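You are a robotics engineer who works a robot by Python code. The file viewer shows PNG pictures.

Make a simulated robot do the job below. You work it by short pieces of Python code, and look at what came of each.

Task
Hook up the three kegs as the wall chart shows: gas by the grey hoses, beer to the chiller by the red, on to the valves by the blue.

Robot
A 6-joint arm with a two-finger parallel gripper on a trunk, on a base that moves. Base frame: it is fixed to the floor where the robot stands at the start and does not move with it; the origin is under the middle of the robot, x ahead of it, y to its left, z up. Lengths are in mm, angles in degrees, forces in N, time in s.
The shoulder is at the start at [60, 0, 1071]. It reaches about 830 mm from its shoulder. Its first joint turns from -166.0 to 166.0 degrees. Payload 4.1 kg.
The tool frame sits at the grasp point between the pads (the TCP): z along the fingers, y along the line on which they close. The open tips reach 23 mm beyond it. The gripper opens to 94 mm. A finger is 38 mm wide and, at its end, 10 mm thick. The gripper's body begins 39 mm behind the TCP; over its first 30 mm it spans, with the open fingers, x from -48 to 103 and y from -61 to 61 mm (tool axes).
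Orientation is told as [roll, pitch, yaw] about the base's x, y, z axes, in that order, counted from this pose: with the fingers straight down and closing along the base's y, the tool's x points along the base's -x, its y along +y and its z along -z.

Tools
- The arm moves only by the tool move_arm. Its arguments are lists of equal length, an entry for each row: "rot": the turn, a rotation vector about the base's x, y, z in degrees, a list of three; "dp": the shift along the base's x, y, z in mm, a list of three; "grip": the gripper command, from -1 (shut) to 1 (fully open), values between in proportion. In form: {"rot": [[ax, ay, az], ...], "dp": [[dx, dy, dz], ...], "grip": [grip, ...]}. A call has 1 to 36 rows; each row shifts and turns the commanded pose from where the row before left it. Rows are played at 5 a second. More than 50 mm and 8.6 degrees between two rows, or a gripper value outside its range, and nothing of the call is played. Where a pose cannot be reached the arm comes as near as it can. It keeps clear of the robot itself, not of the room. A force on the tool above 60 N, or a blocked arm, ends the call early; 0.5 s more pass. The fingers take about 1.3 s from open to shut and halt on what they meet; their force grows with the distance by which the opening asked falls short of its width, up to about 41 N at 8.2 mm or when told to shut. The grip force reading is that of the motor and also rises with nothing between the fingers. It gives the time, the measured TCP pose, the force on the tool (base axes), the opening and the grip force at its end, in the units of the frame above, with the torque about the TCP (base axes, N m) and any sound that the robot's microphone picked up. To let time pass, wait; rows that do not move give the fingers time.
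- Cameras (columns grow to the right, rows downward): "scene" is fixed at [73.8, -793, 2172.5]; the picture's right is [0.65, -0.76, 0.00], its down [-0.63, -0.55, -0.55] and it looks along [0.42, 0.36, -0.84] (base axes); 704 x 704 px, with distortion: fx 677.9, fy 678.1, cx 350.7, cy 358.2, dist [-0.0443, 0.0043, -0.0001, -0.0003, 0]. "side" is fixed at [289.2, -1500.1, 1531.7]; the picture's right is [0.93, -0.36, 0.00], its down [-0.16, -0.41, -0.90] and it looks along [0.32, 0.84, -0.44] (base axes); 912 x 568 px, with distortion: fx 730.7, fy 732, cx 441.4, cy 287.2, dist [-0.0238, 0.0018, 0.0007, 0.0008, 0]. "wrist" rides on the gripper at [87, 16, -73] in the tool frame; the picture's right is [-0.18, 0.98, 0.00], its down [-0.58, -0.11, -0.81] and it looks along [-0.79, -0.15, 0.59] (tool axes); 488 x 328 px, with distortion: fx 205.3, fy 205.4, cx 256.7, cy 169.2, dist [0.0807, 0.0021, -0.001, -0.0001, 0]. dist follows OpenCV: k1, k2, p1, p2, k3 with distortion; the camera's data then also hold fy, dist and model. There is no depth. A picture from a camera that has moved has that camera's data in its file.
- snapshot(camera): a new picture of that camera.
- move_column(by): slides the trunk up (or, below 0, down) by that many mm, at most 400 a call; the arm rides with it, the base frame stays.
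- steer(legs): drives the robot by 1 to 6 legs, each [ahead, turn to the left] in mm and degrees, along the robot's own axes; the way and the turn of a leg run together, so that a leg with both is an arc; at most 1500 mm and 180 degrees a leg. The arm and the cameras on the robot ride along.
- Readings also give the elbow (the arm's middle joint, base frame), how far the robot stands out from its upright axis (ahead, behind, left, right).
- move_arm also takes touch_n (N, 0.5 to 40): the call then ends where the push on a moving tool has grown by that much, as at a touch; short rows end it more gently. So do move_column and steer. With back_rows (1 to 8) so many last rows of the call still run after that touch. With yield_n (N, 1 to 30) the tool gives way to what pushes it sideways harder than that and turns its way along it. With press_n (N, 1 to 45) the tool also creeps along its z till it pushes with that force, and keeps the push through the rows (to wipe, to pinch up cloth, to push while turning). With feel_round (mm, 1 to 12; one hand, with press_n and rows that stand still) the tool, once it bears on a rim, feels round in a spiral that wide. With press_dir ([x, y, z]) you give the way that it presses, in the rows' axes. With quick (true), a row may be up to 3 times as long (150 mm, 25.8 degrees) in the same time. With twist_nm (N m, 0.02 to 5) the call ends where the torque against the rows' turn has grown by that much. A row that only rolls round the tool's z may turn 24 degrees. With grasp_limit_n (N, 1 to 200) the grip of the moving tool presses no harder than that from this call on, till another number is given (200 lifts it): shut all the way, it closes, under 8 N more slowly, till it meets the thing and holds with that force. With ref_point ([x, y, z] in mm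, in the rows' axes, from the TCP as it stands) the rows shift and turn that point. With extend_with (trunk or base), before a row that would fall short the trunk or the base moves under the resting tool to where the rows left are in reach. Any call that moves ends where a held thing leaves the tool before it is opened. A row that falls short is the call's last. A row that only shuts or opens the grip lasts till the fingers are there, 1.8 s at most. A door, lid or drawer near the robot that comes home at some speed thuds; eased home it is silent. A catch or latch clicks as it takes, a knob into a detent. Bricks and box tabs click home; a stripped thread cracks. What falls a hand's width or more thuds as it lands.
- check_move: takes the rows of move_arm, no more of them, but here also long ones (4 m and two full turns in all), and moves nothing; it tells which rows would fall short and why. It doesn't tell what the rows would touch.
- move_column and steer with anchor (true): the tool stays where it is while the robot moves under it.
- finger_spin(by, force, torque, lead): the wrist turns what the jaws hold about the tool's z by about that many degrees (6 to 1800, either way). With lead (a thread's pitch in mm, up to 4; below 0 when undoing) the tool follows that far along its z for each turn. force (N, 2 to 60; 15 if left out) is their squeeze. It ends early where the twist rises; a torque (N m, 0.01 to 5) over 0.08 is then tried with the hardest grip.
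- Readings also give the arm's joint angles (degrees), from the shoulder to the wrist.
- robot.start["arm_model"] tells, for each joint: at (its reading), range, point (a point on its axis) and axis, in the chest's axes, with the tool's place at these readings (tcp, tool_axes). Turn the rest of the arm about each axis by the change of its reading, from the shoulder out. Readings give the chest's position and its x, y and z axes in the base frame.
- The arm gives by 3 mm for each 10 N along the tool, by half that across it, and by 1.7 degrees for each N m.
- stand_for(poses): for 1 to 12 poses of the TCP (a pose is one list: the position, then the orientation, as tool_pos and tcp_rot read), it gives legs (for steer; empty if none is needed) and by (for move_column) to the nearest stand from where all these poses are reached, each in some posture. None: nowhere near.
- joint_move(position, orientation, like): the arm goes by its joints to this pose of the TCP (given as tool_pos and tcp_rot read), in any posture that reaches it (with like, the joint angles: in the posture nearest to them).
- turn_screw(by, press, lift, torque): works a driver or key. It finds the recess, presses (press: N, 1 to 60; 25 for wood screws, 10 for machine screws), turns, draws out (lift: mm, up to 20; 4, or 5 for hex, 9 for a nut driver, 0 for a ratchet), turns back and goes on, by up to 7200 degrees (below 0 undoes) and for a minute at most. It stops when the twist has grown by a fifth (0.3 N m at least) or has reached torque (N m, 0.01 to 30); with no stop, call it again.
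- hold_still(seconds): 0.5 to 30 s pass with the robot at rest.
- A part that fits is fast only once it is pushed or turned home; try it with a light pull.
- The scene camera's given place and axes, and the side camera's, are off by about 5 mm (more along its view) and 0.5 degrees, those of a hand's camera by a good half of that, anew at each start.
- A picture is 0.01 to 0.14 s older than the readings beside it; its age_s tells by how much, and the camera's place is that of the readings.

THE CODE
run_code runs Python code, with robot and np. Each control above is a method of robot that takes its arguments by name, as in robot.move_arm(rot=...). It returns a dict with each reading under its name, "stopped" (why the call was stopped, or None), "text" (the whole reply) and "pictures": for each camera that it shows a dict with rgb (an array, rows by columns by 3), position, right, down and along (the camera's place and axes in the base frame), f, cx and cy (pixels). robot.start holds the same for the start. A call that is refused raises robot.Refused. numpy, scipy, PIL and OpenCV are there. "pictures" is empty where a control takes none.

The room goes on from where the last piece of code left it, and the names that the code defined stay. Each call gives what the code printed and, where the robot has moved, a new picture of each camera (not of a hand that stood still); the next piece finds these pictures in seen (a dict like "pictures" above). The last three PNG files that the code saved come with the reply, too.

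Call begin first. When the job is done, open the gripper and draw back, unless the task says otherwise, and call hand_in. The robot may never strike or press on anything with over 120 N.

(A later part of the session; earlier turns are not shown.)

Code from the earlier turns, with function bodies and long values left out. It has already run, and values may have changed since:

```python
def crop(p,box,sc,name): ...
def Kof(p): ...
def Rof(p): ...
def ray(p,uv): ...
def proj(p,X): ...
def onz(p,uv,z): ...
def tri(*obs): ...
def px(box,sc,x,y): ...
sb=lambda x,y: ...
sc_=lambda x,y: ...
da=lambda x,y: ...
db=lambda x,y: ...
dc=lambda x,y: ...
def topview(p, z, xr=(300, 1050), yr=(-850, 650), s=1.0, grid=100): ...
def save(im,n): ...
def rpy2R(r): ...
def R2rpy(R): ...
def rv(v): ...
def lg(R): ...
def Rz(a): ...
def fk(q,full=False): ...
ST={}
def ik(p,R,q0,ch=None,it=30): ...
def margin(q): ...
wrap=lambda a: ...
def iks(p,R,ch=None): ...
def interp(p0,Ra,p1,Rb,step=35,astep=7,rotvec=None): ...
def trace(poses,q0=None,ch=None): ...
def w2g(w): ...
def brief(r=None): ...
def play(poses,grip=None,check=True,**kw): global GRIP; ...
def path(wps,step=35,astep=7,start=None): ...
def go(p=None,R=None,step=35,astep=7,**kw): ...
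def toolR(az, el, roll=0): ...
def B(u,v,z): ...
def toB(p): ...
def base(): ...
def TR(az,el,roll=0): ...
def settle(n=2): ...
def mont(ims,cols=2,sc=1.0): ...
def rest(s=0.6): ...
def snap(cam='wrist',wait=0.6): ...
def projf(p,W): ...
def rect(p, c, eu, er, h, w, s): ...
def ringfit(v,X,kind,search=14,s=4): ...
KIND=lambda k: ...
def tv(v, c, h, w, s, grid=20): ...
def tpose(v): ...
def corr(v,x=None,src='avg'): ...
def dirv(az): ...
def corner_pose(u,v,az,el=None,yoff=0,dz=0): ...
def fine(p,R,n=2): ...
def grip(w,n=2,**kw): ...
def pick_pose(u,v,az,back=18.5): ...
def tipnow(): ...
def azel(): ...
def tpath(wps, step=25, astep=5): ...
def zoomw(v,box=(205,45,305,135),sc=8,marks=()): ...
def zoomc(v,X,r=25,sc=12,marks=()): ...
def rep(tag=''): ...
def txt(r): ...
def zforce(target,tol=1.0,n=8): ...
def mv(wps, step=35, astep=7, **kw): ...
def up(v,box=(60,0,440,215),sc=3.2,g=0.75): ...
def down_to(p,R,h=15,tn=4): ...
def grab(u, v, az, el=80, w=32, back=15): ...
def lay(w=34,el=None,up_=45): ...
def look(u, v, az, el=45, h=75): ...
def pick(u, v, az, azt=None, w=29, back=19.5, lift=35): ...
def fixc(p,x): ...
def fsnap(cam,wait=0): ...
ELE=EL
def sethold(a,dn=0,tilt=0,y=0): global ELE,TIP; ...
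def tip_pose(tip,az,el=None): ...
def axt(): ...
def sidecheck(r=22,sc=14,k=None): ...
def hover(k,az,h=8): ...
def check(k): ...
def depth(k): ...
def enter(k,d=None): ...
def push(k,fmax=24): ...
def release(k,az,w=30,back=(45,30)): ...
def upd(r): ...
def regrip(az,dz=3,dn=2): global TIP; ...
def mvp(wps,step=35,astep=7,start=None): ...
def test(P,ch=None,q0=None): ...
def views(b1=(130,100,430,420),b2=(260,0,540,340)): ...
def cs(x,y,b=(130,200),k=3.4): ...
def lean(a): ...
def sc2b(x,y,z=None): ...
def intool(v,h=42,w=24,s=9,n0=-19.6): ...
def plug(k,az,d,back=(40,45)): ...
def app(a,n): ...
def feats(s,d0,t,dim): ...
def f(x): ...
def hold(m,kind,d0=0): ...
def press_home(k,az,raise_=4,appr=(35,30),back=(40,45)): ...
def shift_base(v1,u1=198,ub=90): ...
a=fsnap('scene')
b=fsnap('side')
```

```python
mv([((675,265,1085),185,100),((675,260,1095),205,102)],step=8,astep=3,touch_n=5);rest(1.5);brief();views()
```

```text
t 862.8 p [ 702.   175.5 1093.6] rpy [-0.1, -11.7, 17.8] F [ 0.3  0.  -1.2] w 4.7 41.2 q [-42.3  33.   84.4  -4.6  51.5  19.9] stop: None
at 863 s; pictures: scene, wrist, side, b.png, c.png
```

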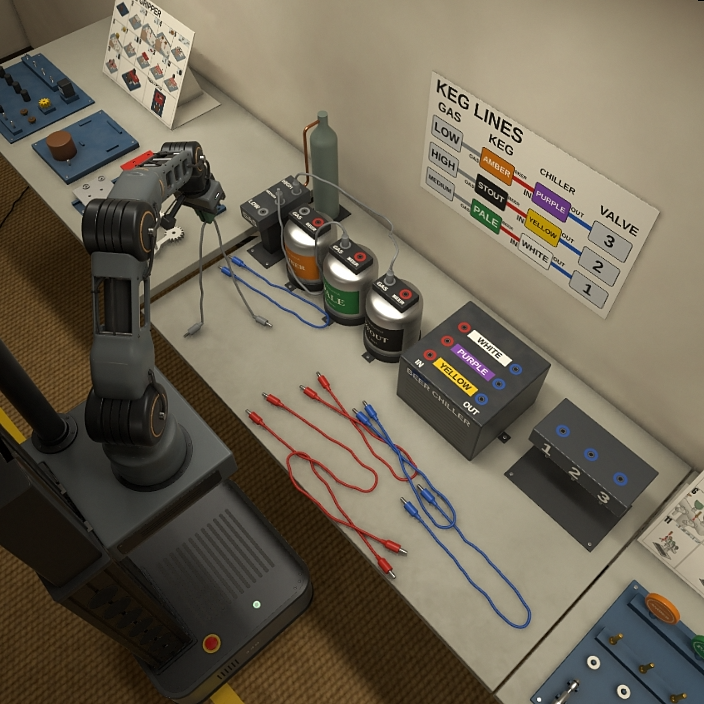

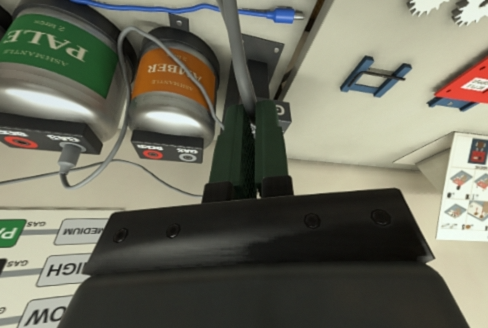

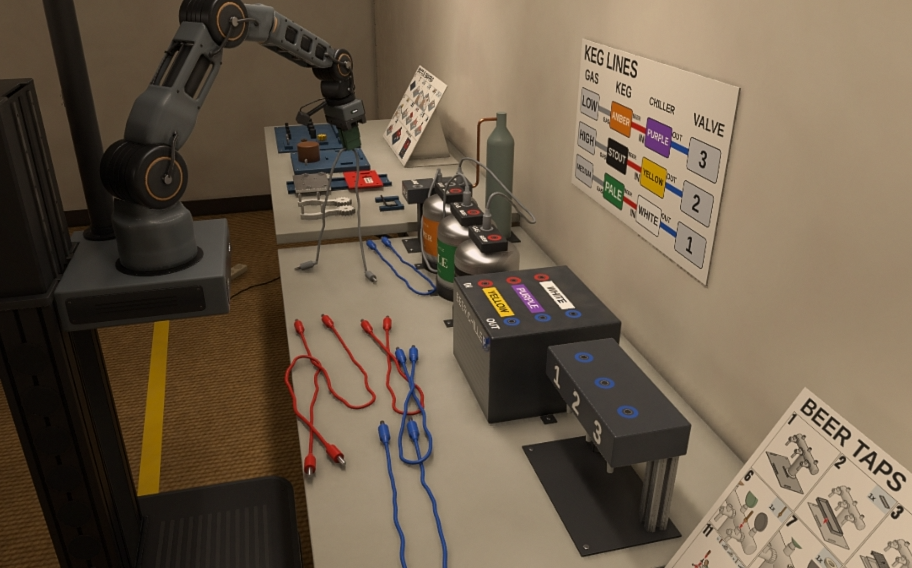

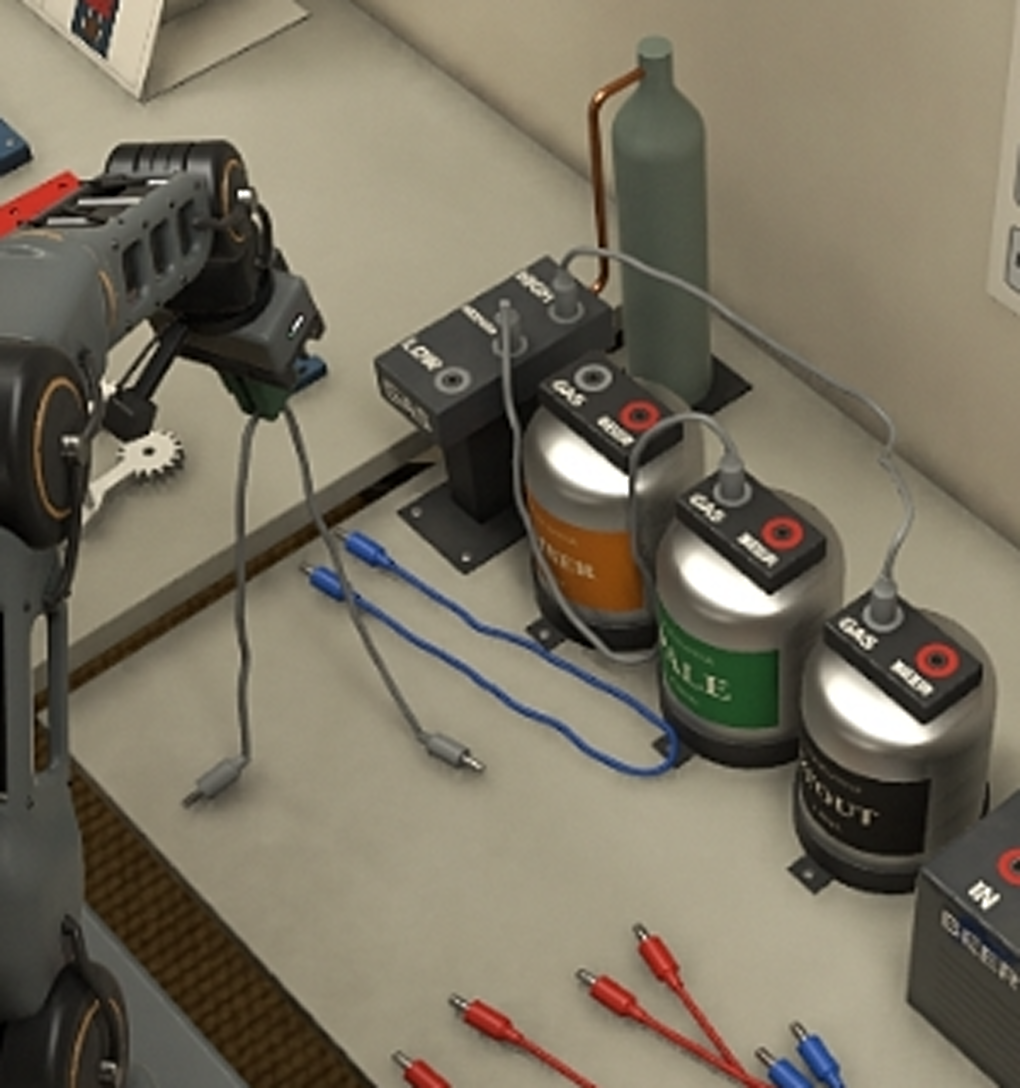

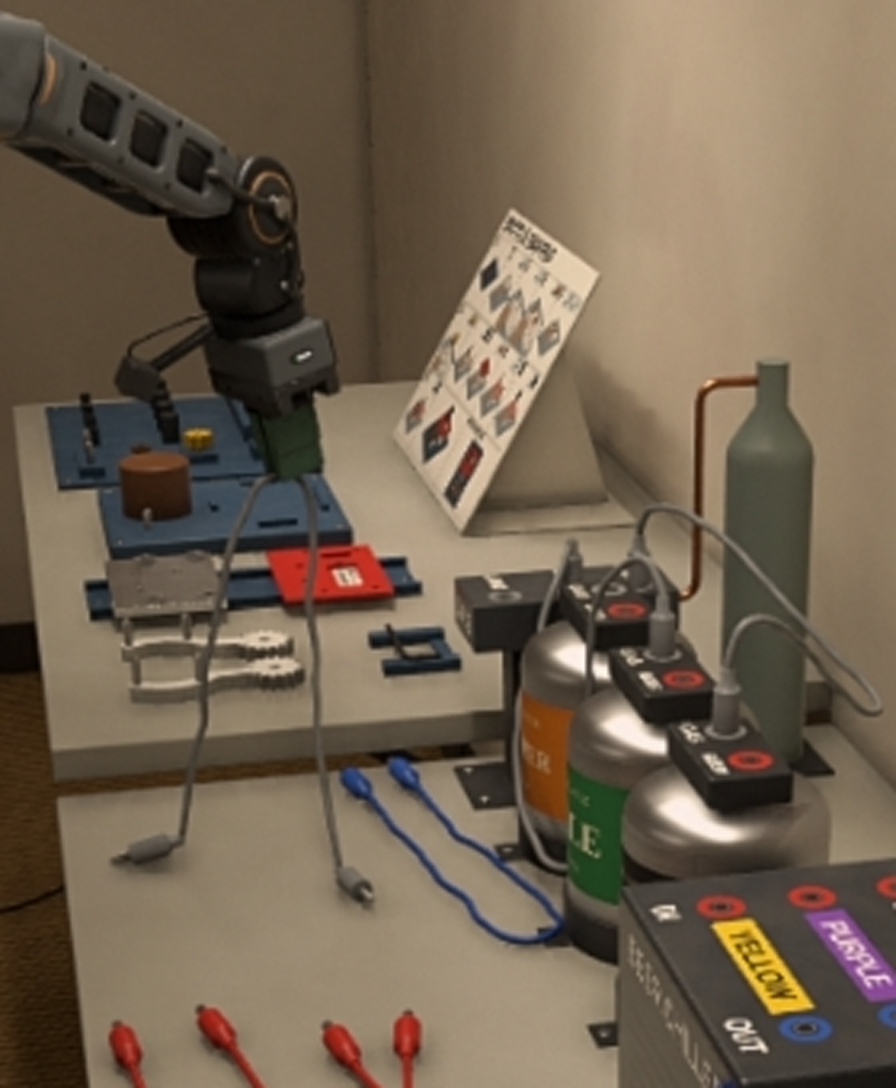

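```python
mv([((675,270,1085),225,100),((675,300,1040),235,98)],step=8,astep=3,touch_n=5);rest(1.5);brief();views()
```

```text
t 869.1 p [ 707.4  213.2 1040.7] rpy [0.1, -7.9, 48.0] F [-0.6 -0.5 -0.6] w 4.6 41.0 q [-43.6  43.6  75.7   2.2  53.  -12.9] stop: None
at 870 s; pictures: scene, wrist, side, b.png, c.png
```

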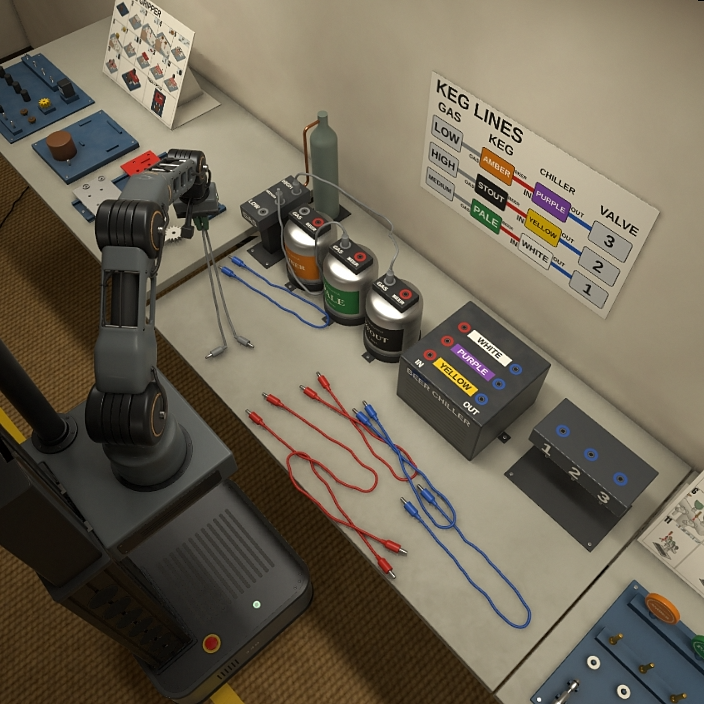

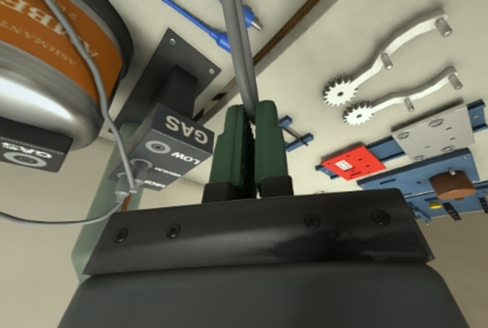

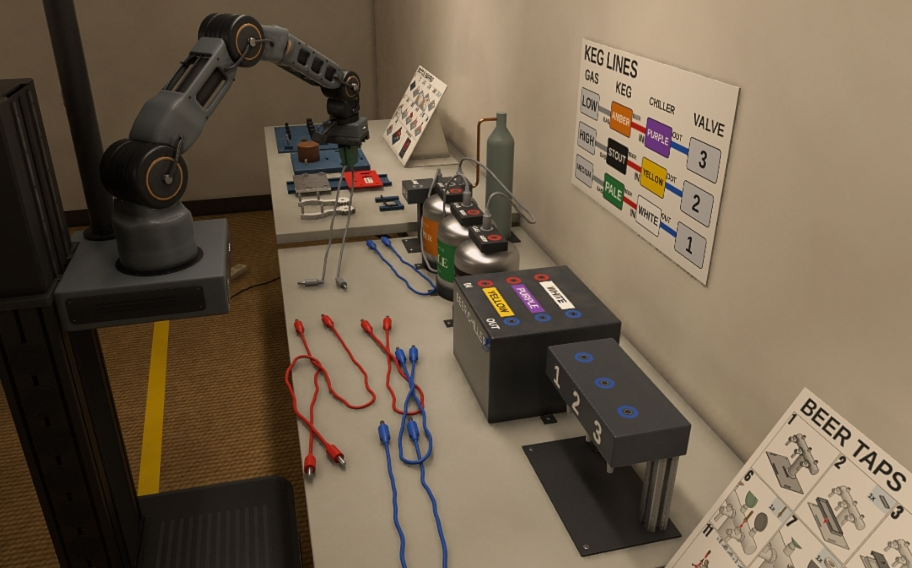

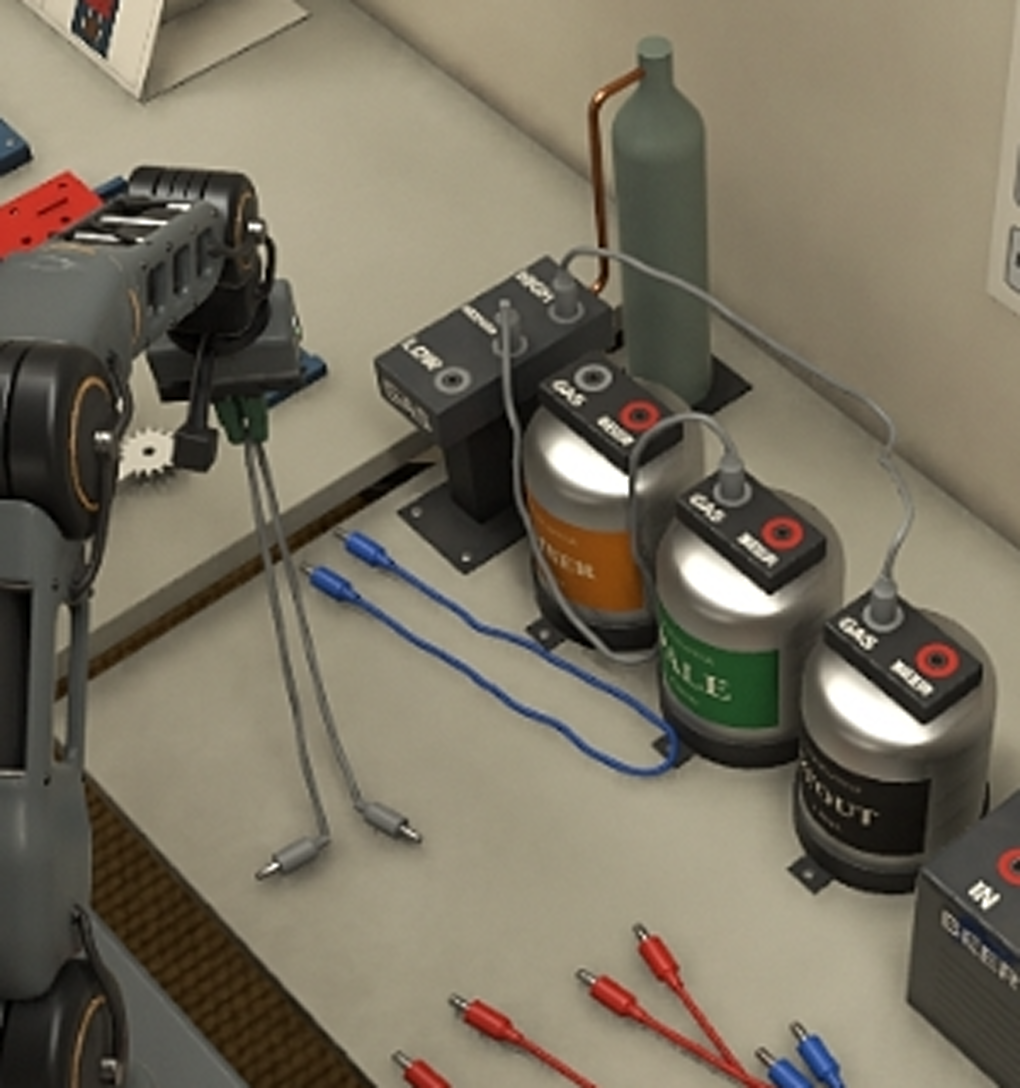

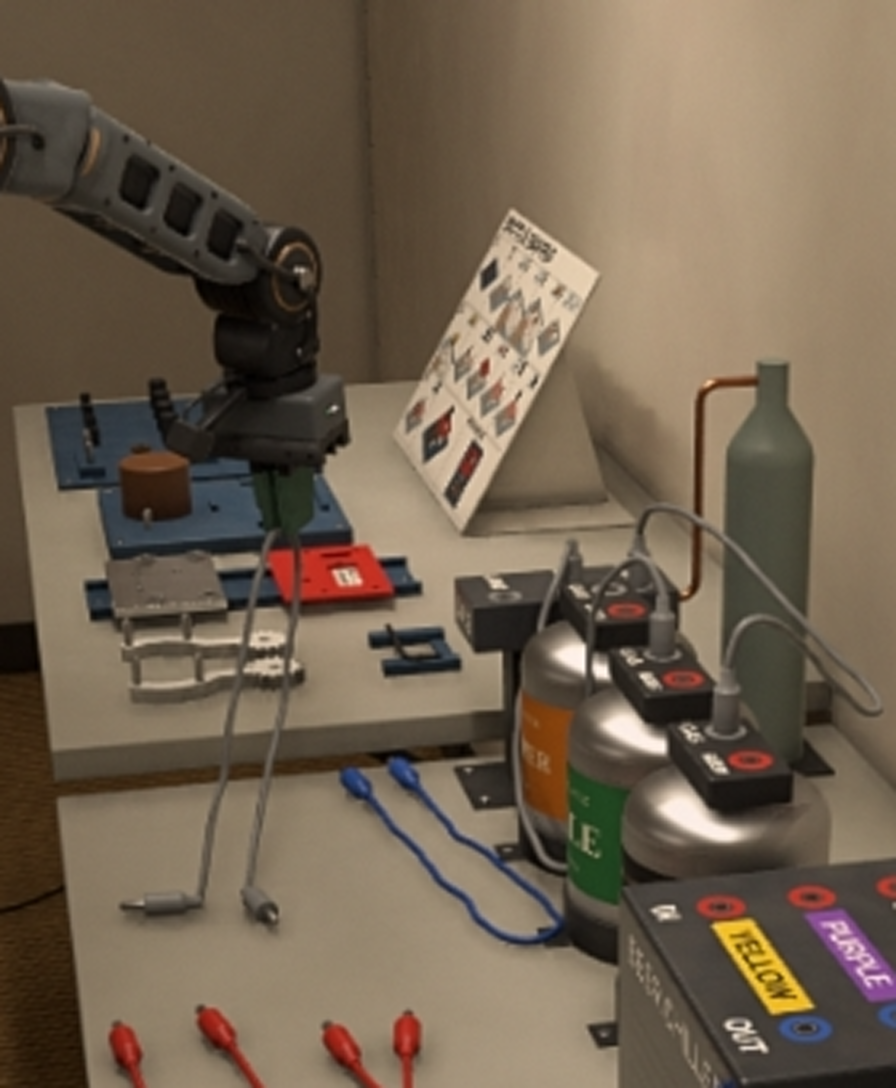

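```python
mv([((672,345,980),235,96),((668,355,920),230,94)],step=8,astep=3,touch_n=5);rest(1.5);brief();views()
```

```text
t 877.4 p [706.9 270.9 920.2] rpy [0.2, -4.3, 43.1] F [-0.7  0.8  0.5] w 4.7 41.1 q [-48.3  64.4  58.8   0.3  52.5  -2.2] stop: None
at 878 s; pictures: scene, wrist, side, b.png, c.png
```

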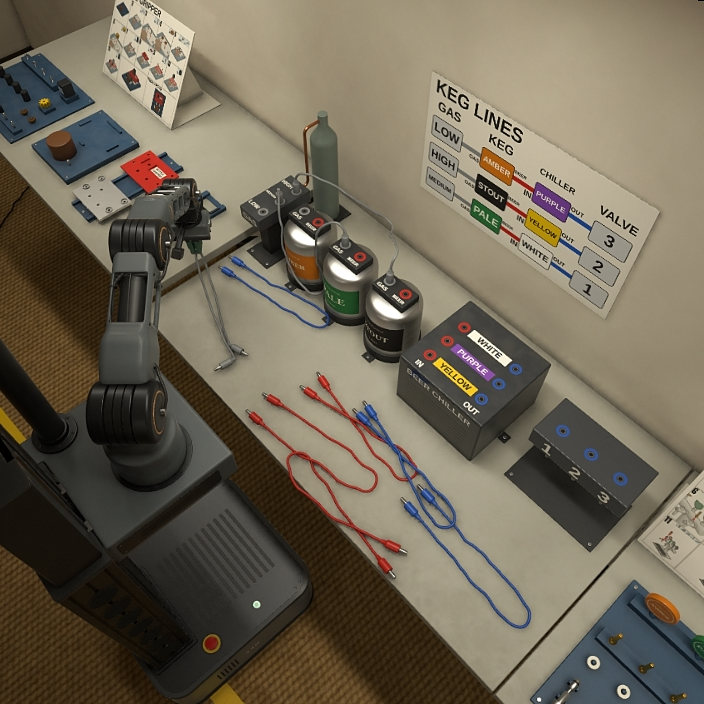

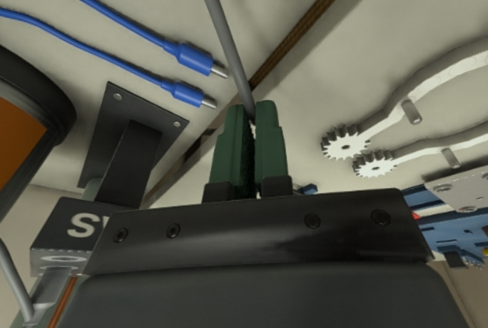

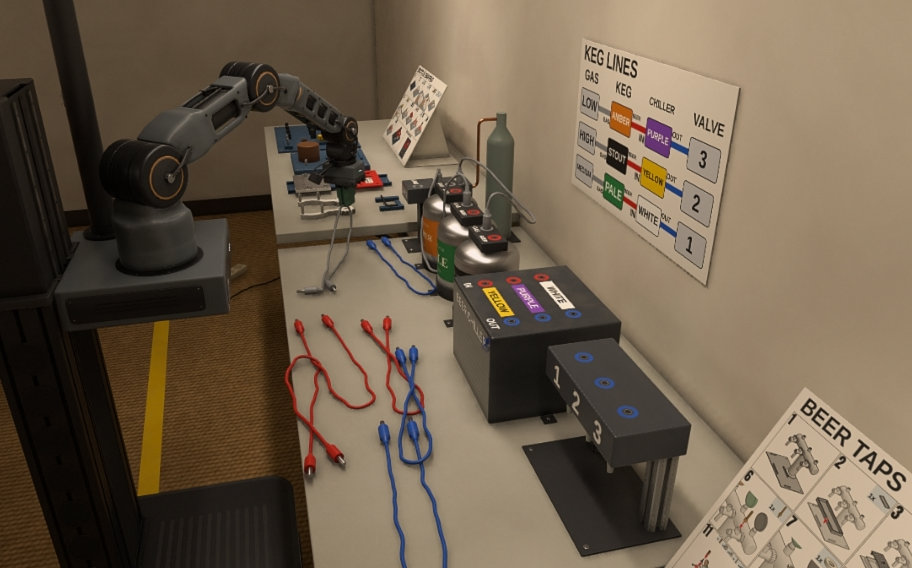

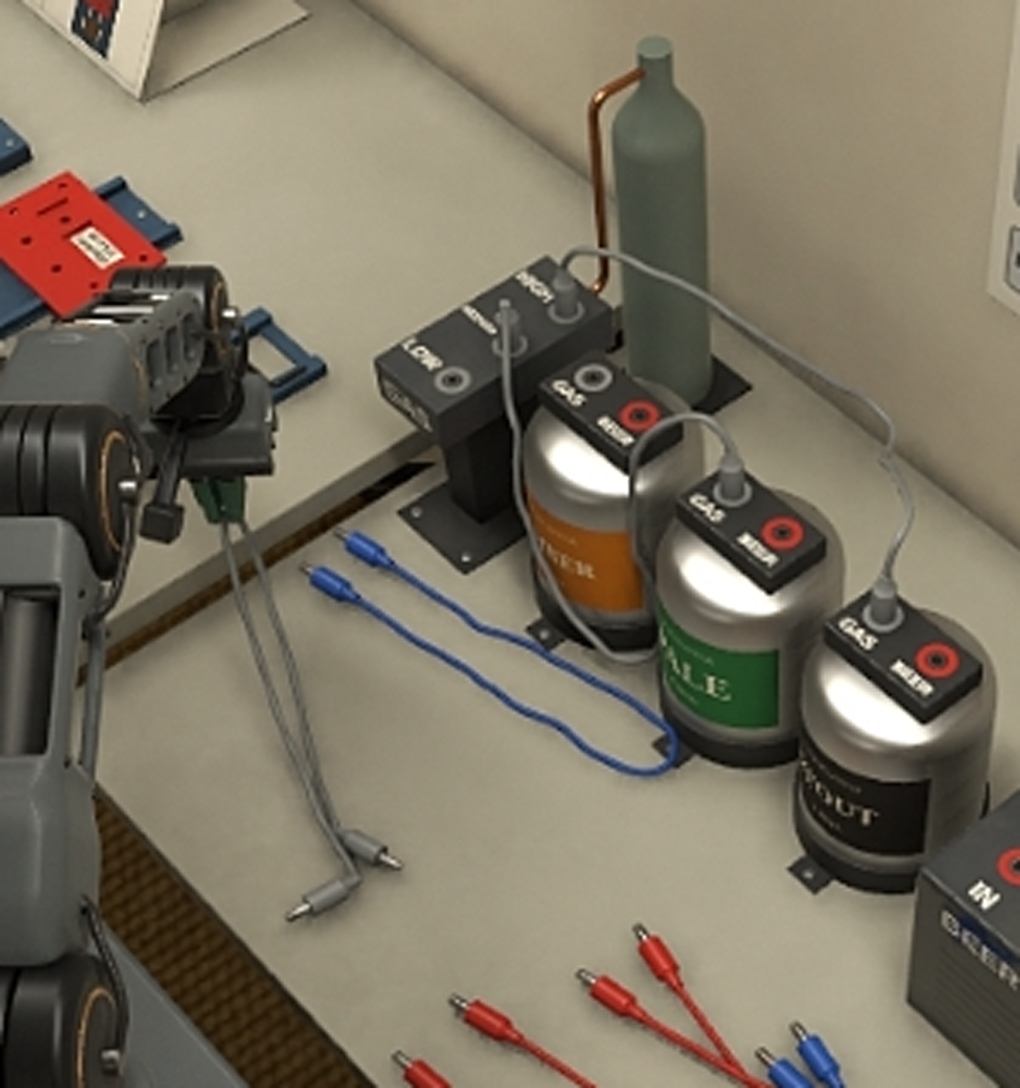

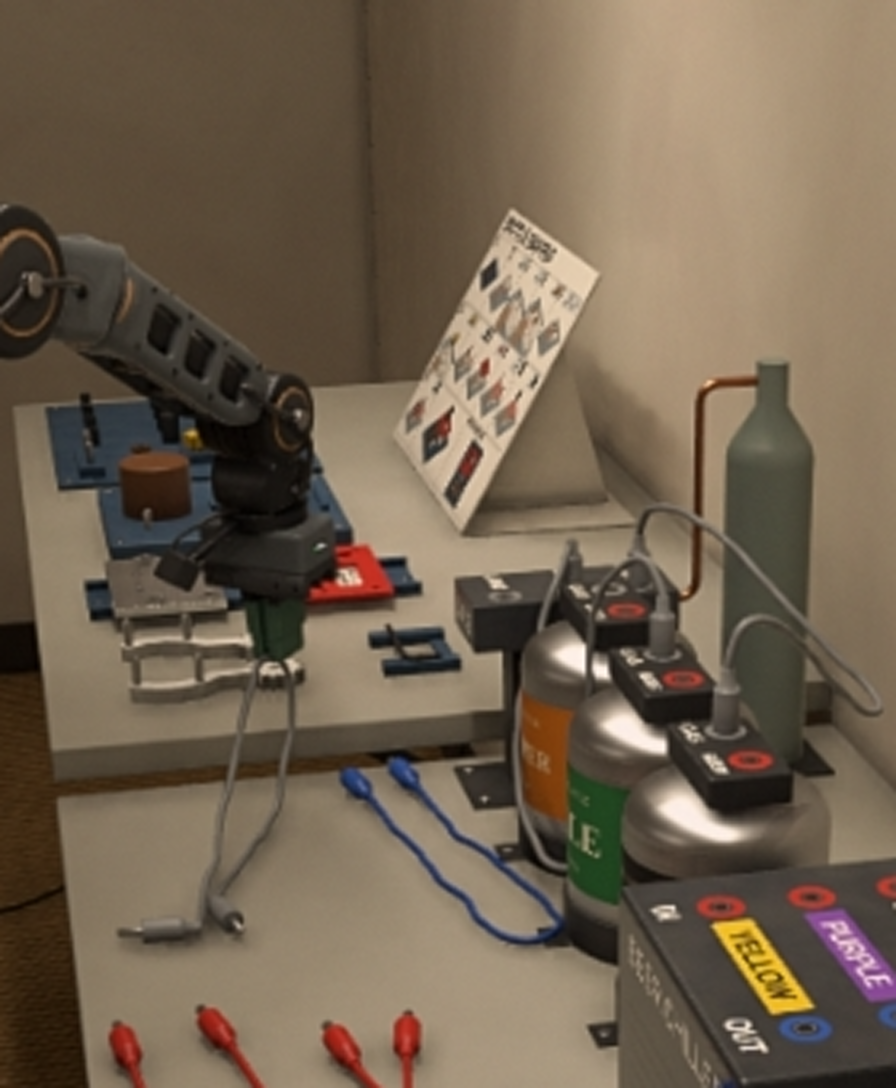

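```python
mv([((670,355,860),220,92),((672,352,822),215,90)],step=6,astep=2,touch_n=5);rest(1);brief()
a=snap('scene',0)
grip(25,4);go(ST['p']+[0,0,70],step=12);rest(1.5);views()
```

```text
t 883.5 p [711.  265.  823.6] rpy [-0.3, -0.1, 28.0] F [-0.9  0.8  0.5] w 4.7 41.4 q [-47.8  81.1  43.6  -0.2  55.2  12.8] stop: None
at 888 s; pictures: scene, wrist, side, b.png, c.png
```

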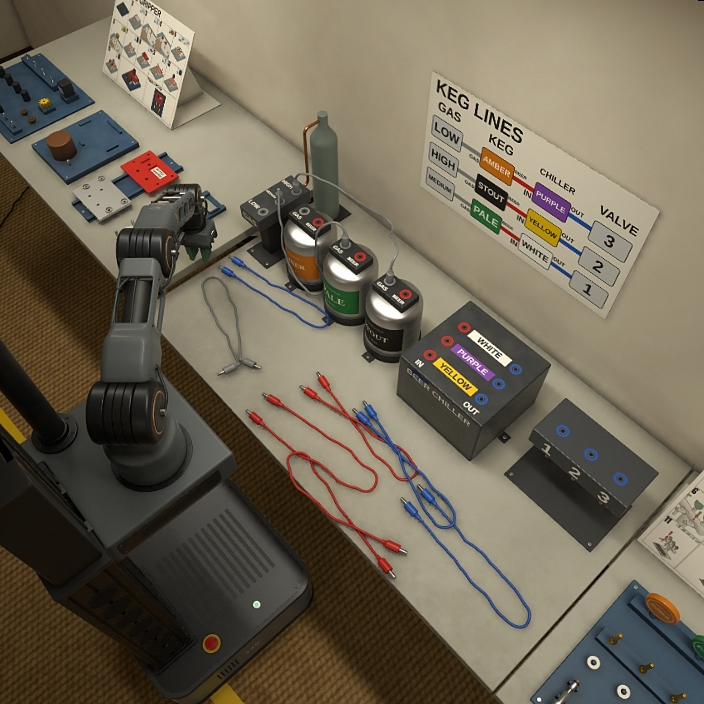

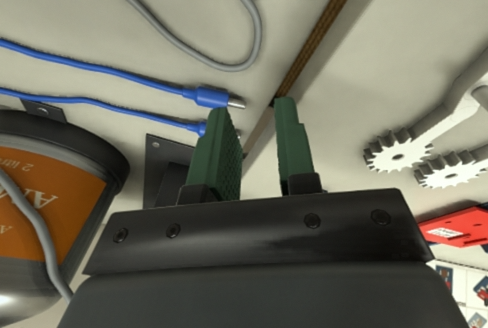

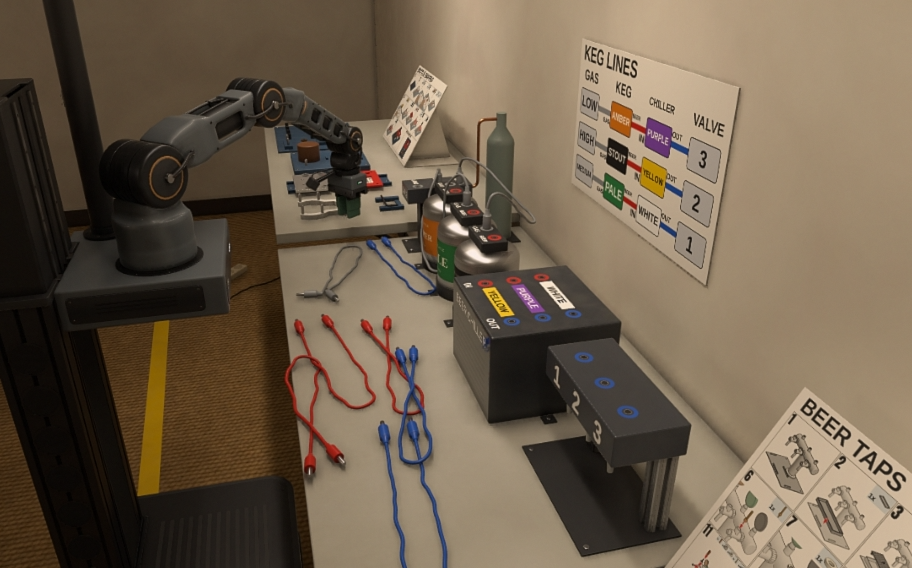

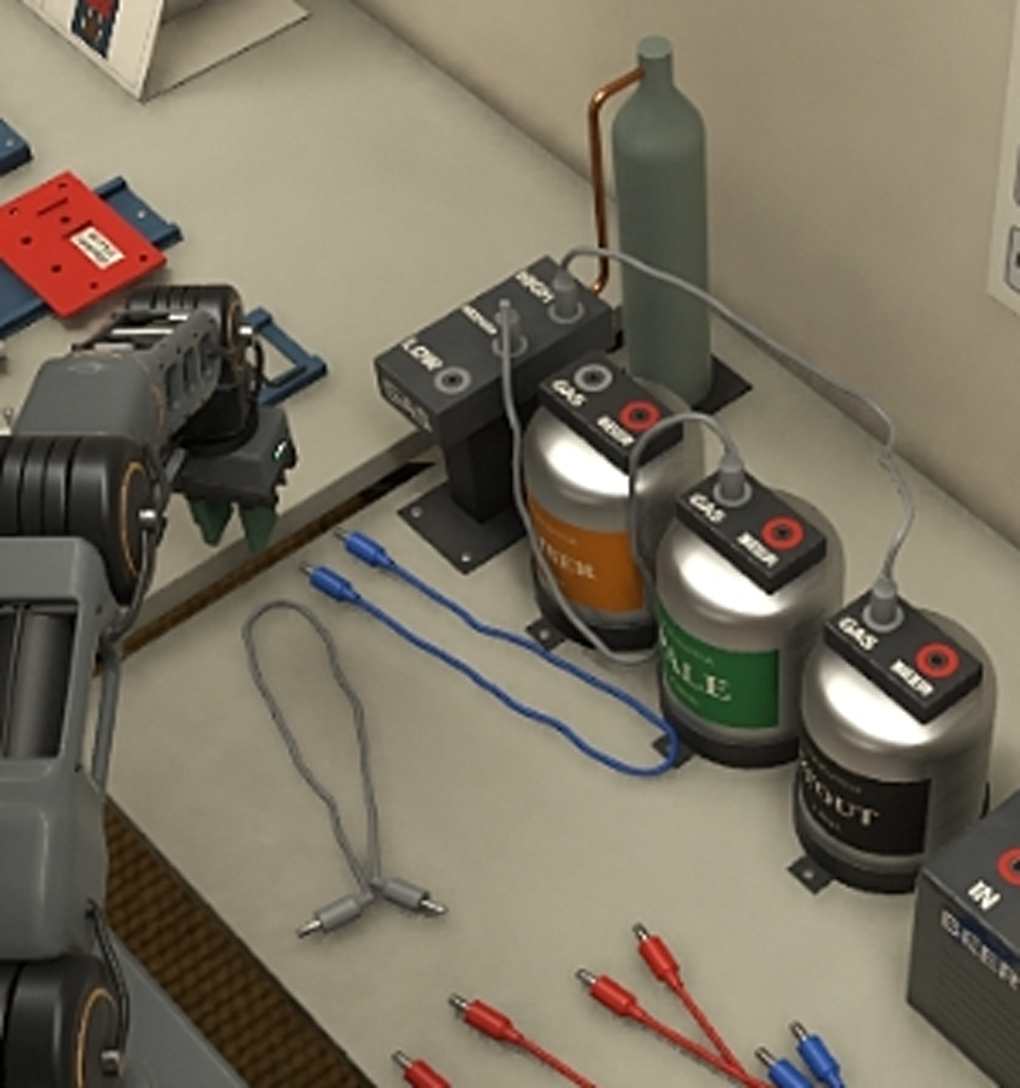

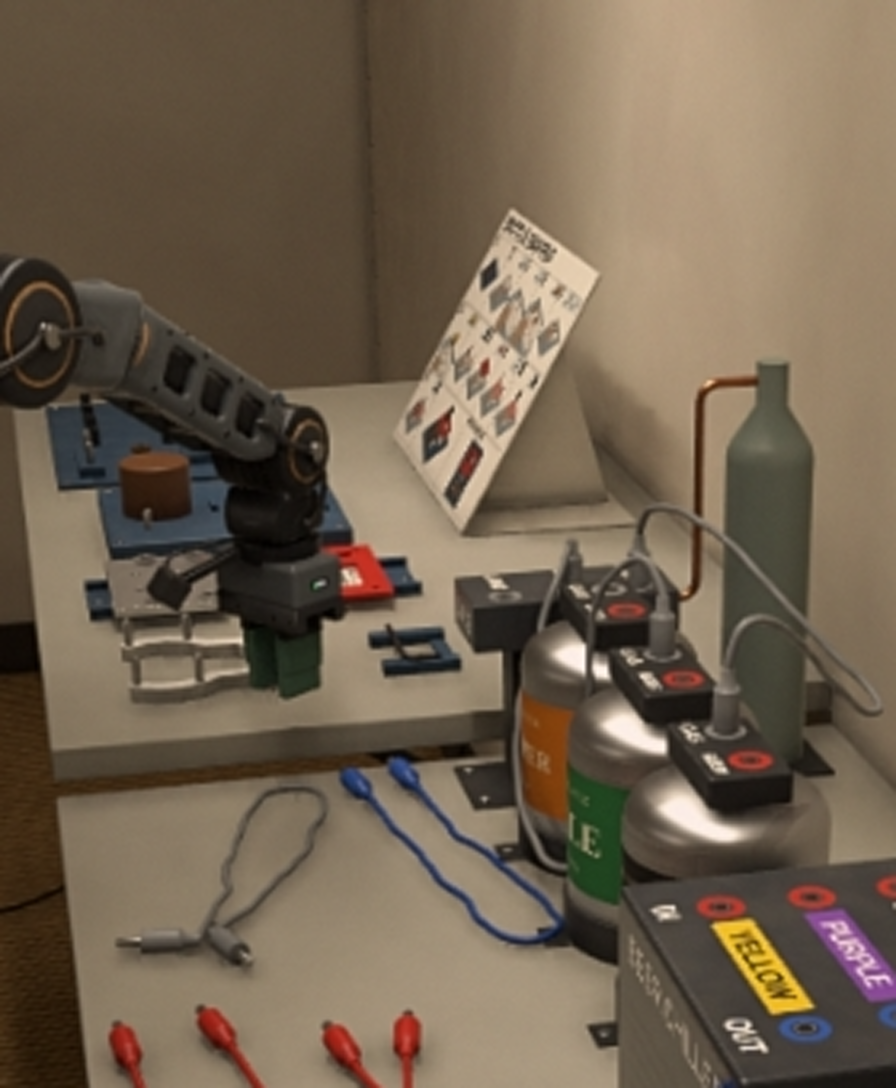

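```python
for x,y in [(330,920),(305,932),(420,902),(443,912)]: print(sc2b(130+x/3.4,100+y/3.4))
mv([((620,220,930),225,70)],grip=1)
w=look(575,60,230)
```

```text
[534.8  72.9 787.3]
[515.5  76.7 787.3]
[591.8  41.6 787.3]
[598.8  23.7 787.3]
at 892 s; pictures: scene, wrist, side, a.png
```

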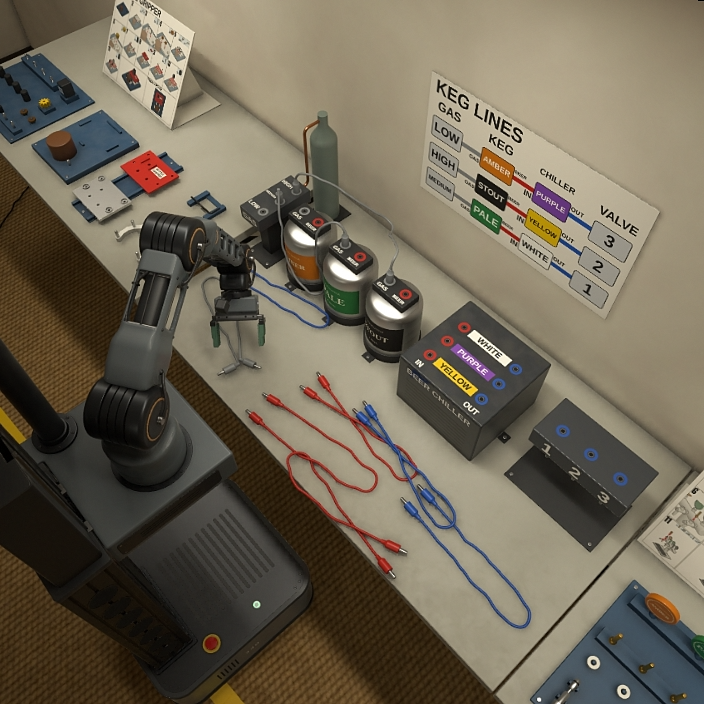

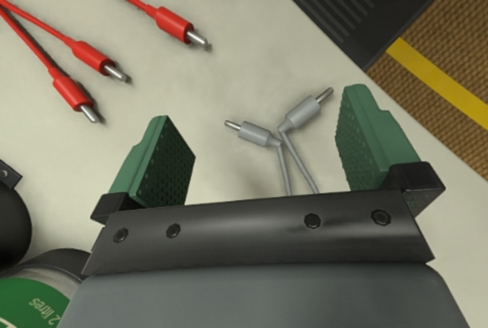

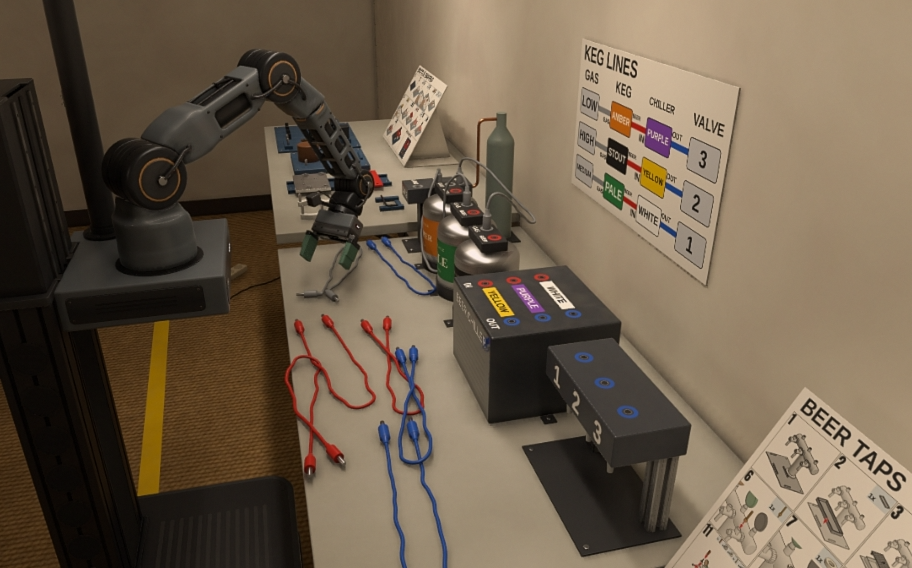

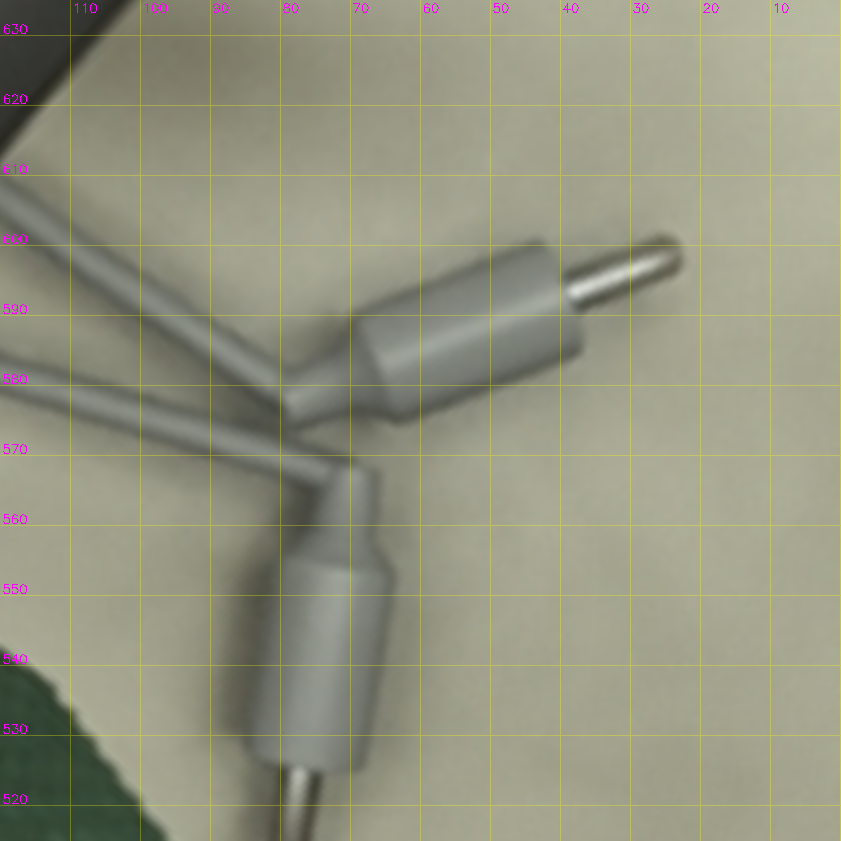

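```python
w=look(545,74,173,h=60)
```

```text
at 895 s; pictures: scene, wrist, side, a.png
```

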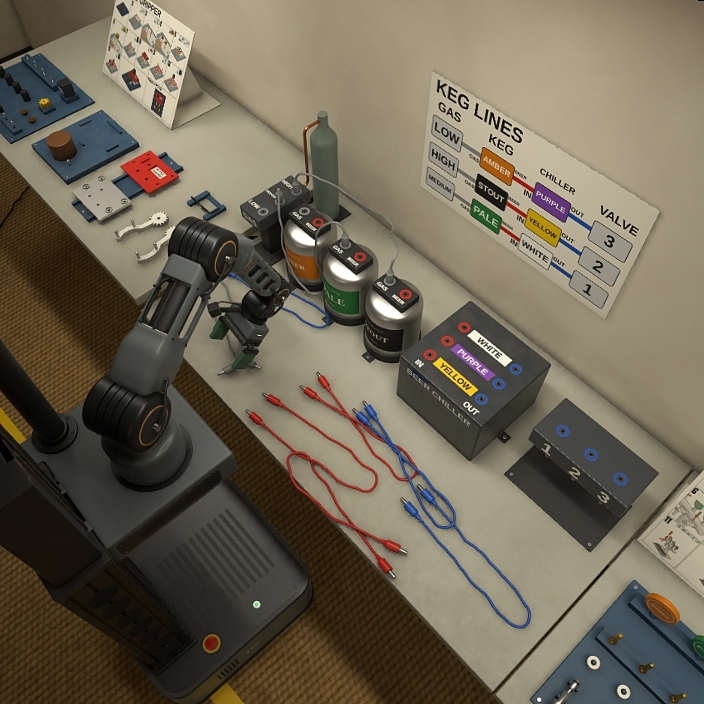

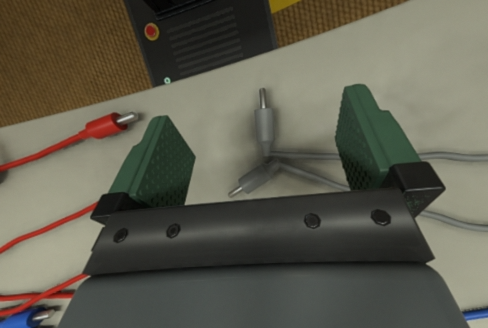

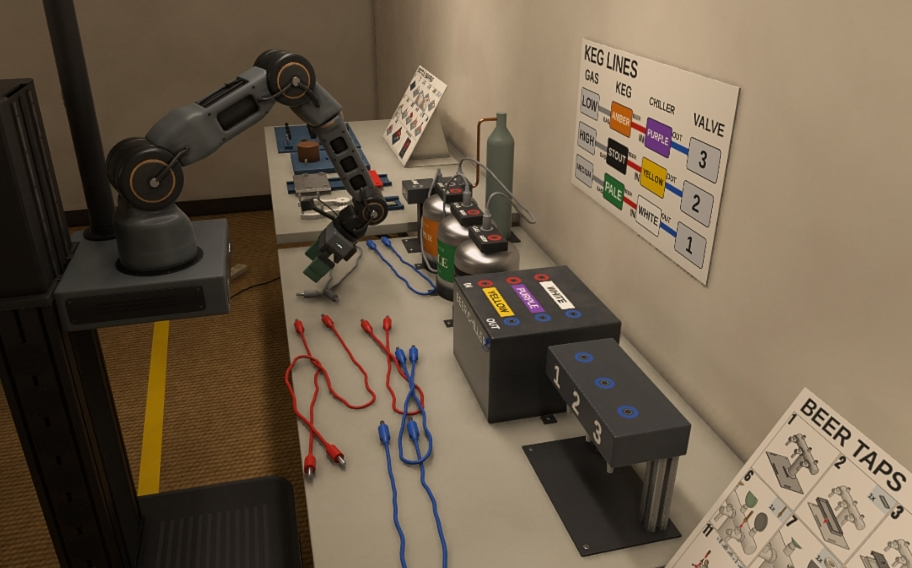

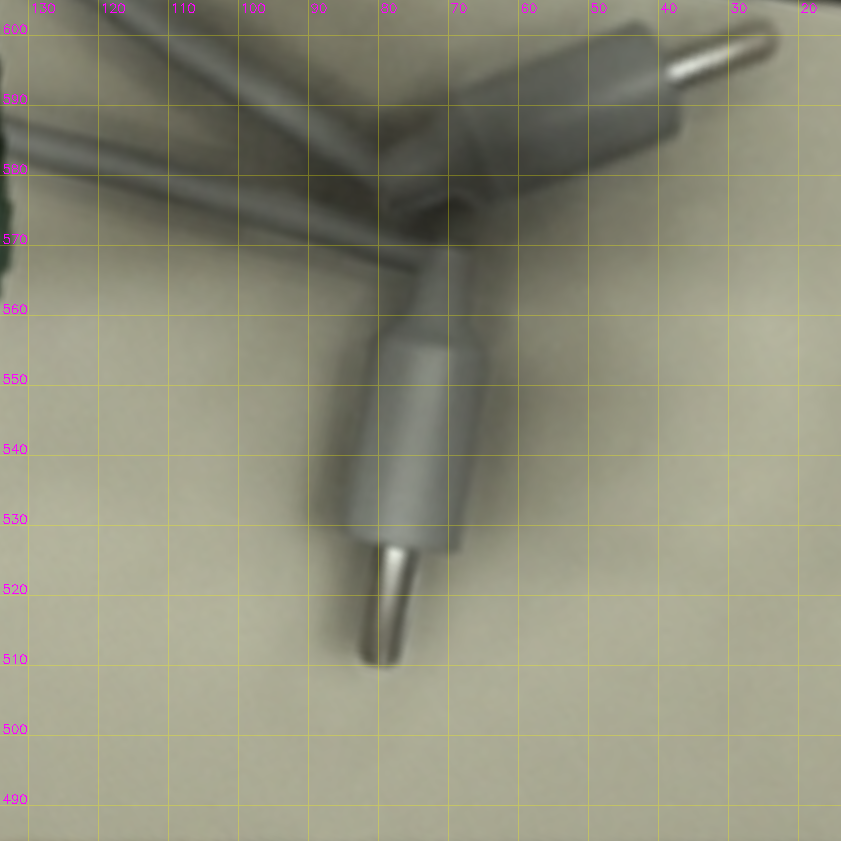

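```python
c=pick(527.3,76.8,171.3,w=28)
```

```text
STOP stopped in row 9: the force on the tool changed by as much as was asked; the commanded pose now lies on the row's line, as far along as the tool got
touch at dz 0.1
z 807.9 F [0.4 0.3 0. ]
t 903.0 p [560.2   0.9 807.8] rpy [-0.1, 62.0, -16.2] F [ 0.4 -0.5  1.6] w 16.4 41.0 q [-18.2  76.3  81.   24.   82.5  10.2] stop: None
t 904.7 p [561.5   1.6 842.7] rpy [0.0, 62.2, -16.2] F [ 0.4 -0.5  0.6] w 16.4 40.8 q [-18.1  70.4  85.8  23.9  83.6  10.7] stop: None
at 905 s; pictures: scene, wrist, side, a.png
```

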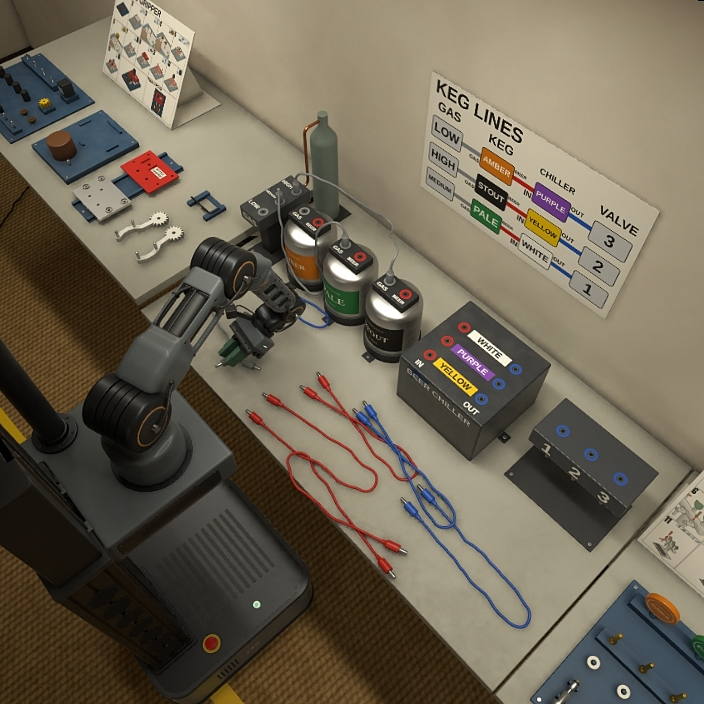

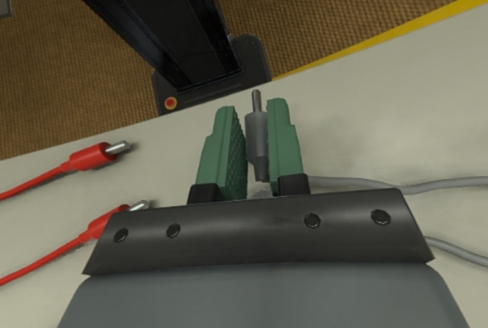

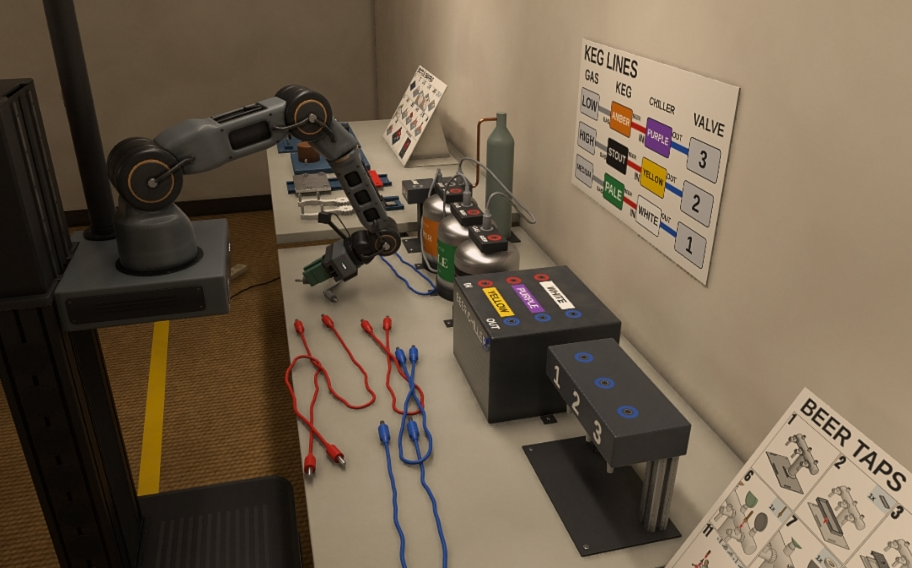

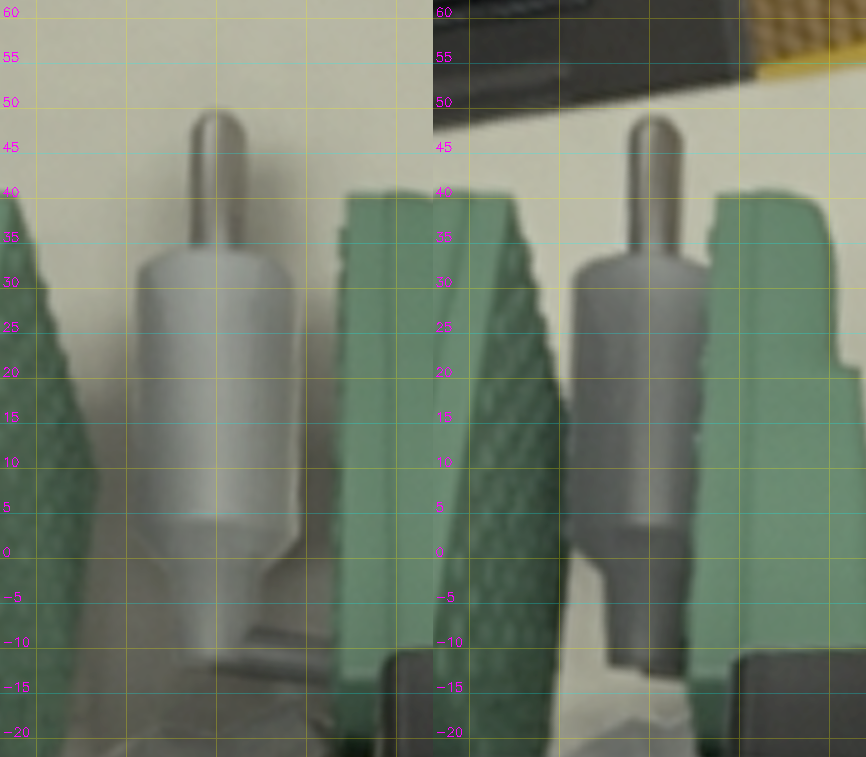

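```python
hold([49.2,33.9,3.7,-12.1],'g')
P=tpath([((540,100,930),178,40),((680,160,1050),195,85),((840,190,1060),205,90+ELE),((904,204,1030),205,90+ELE)])
test(P)
play(P,touch_n=5);brief();views()
```

```text
s,d0,tilt [ 1.7  0.2 -0.5] tip a,dn 48.9 -0.2 res [ 0.2 -0.6  0.1  0.4  0.3]
err 0.0 marg [132.9  52.   48.6 141.   29.9 154.7] jump 9.0 end [-25.5  55.5  50.6  -0.3  46.3   0.5]
t 925.8 p [ 904.7   83.8 1079.7] rpy [-0.1, -27.7, 18.0] F [-0.1 -0.7 -0.3] w 16.4 41.5 q [-25.4  55.5  50.8  -0.1  46.    0.3] stop: None
at 926 s; pictures: scene, wrist, side, b.png, c.png
```

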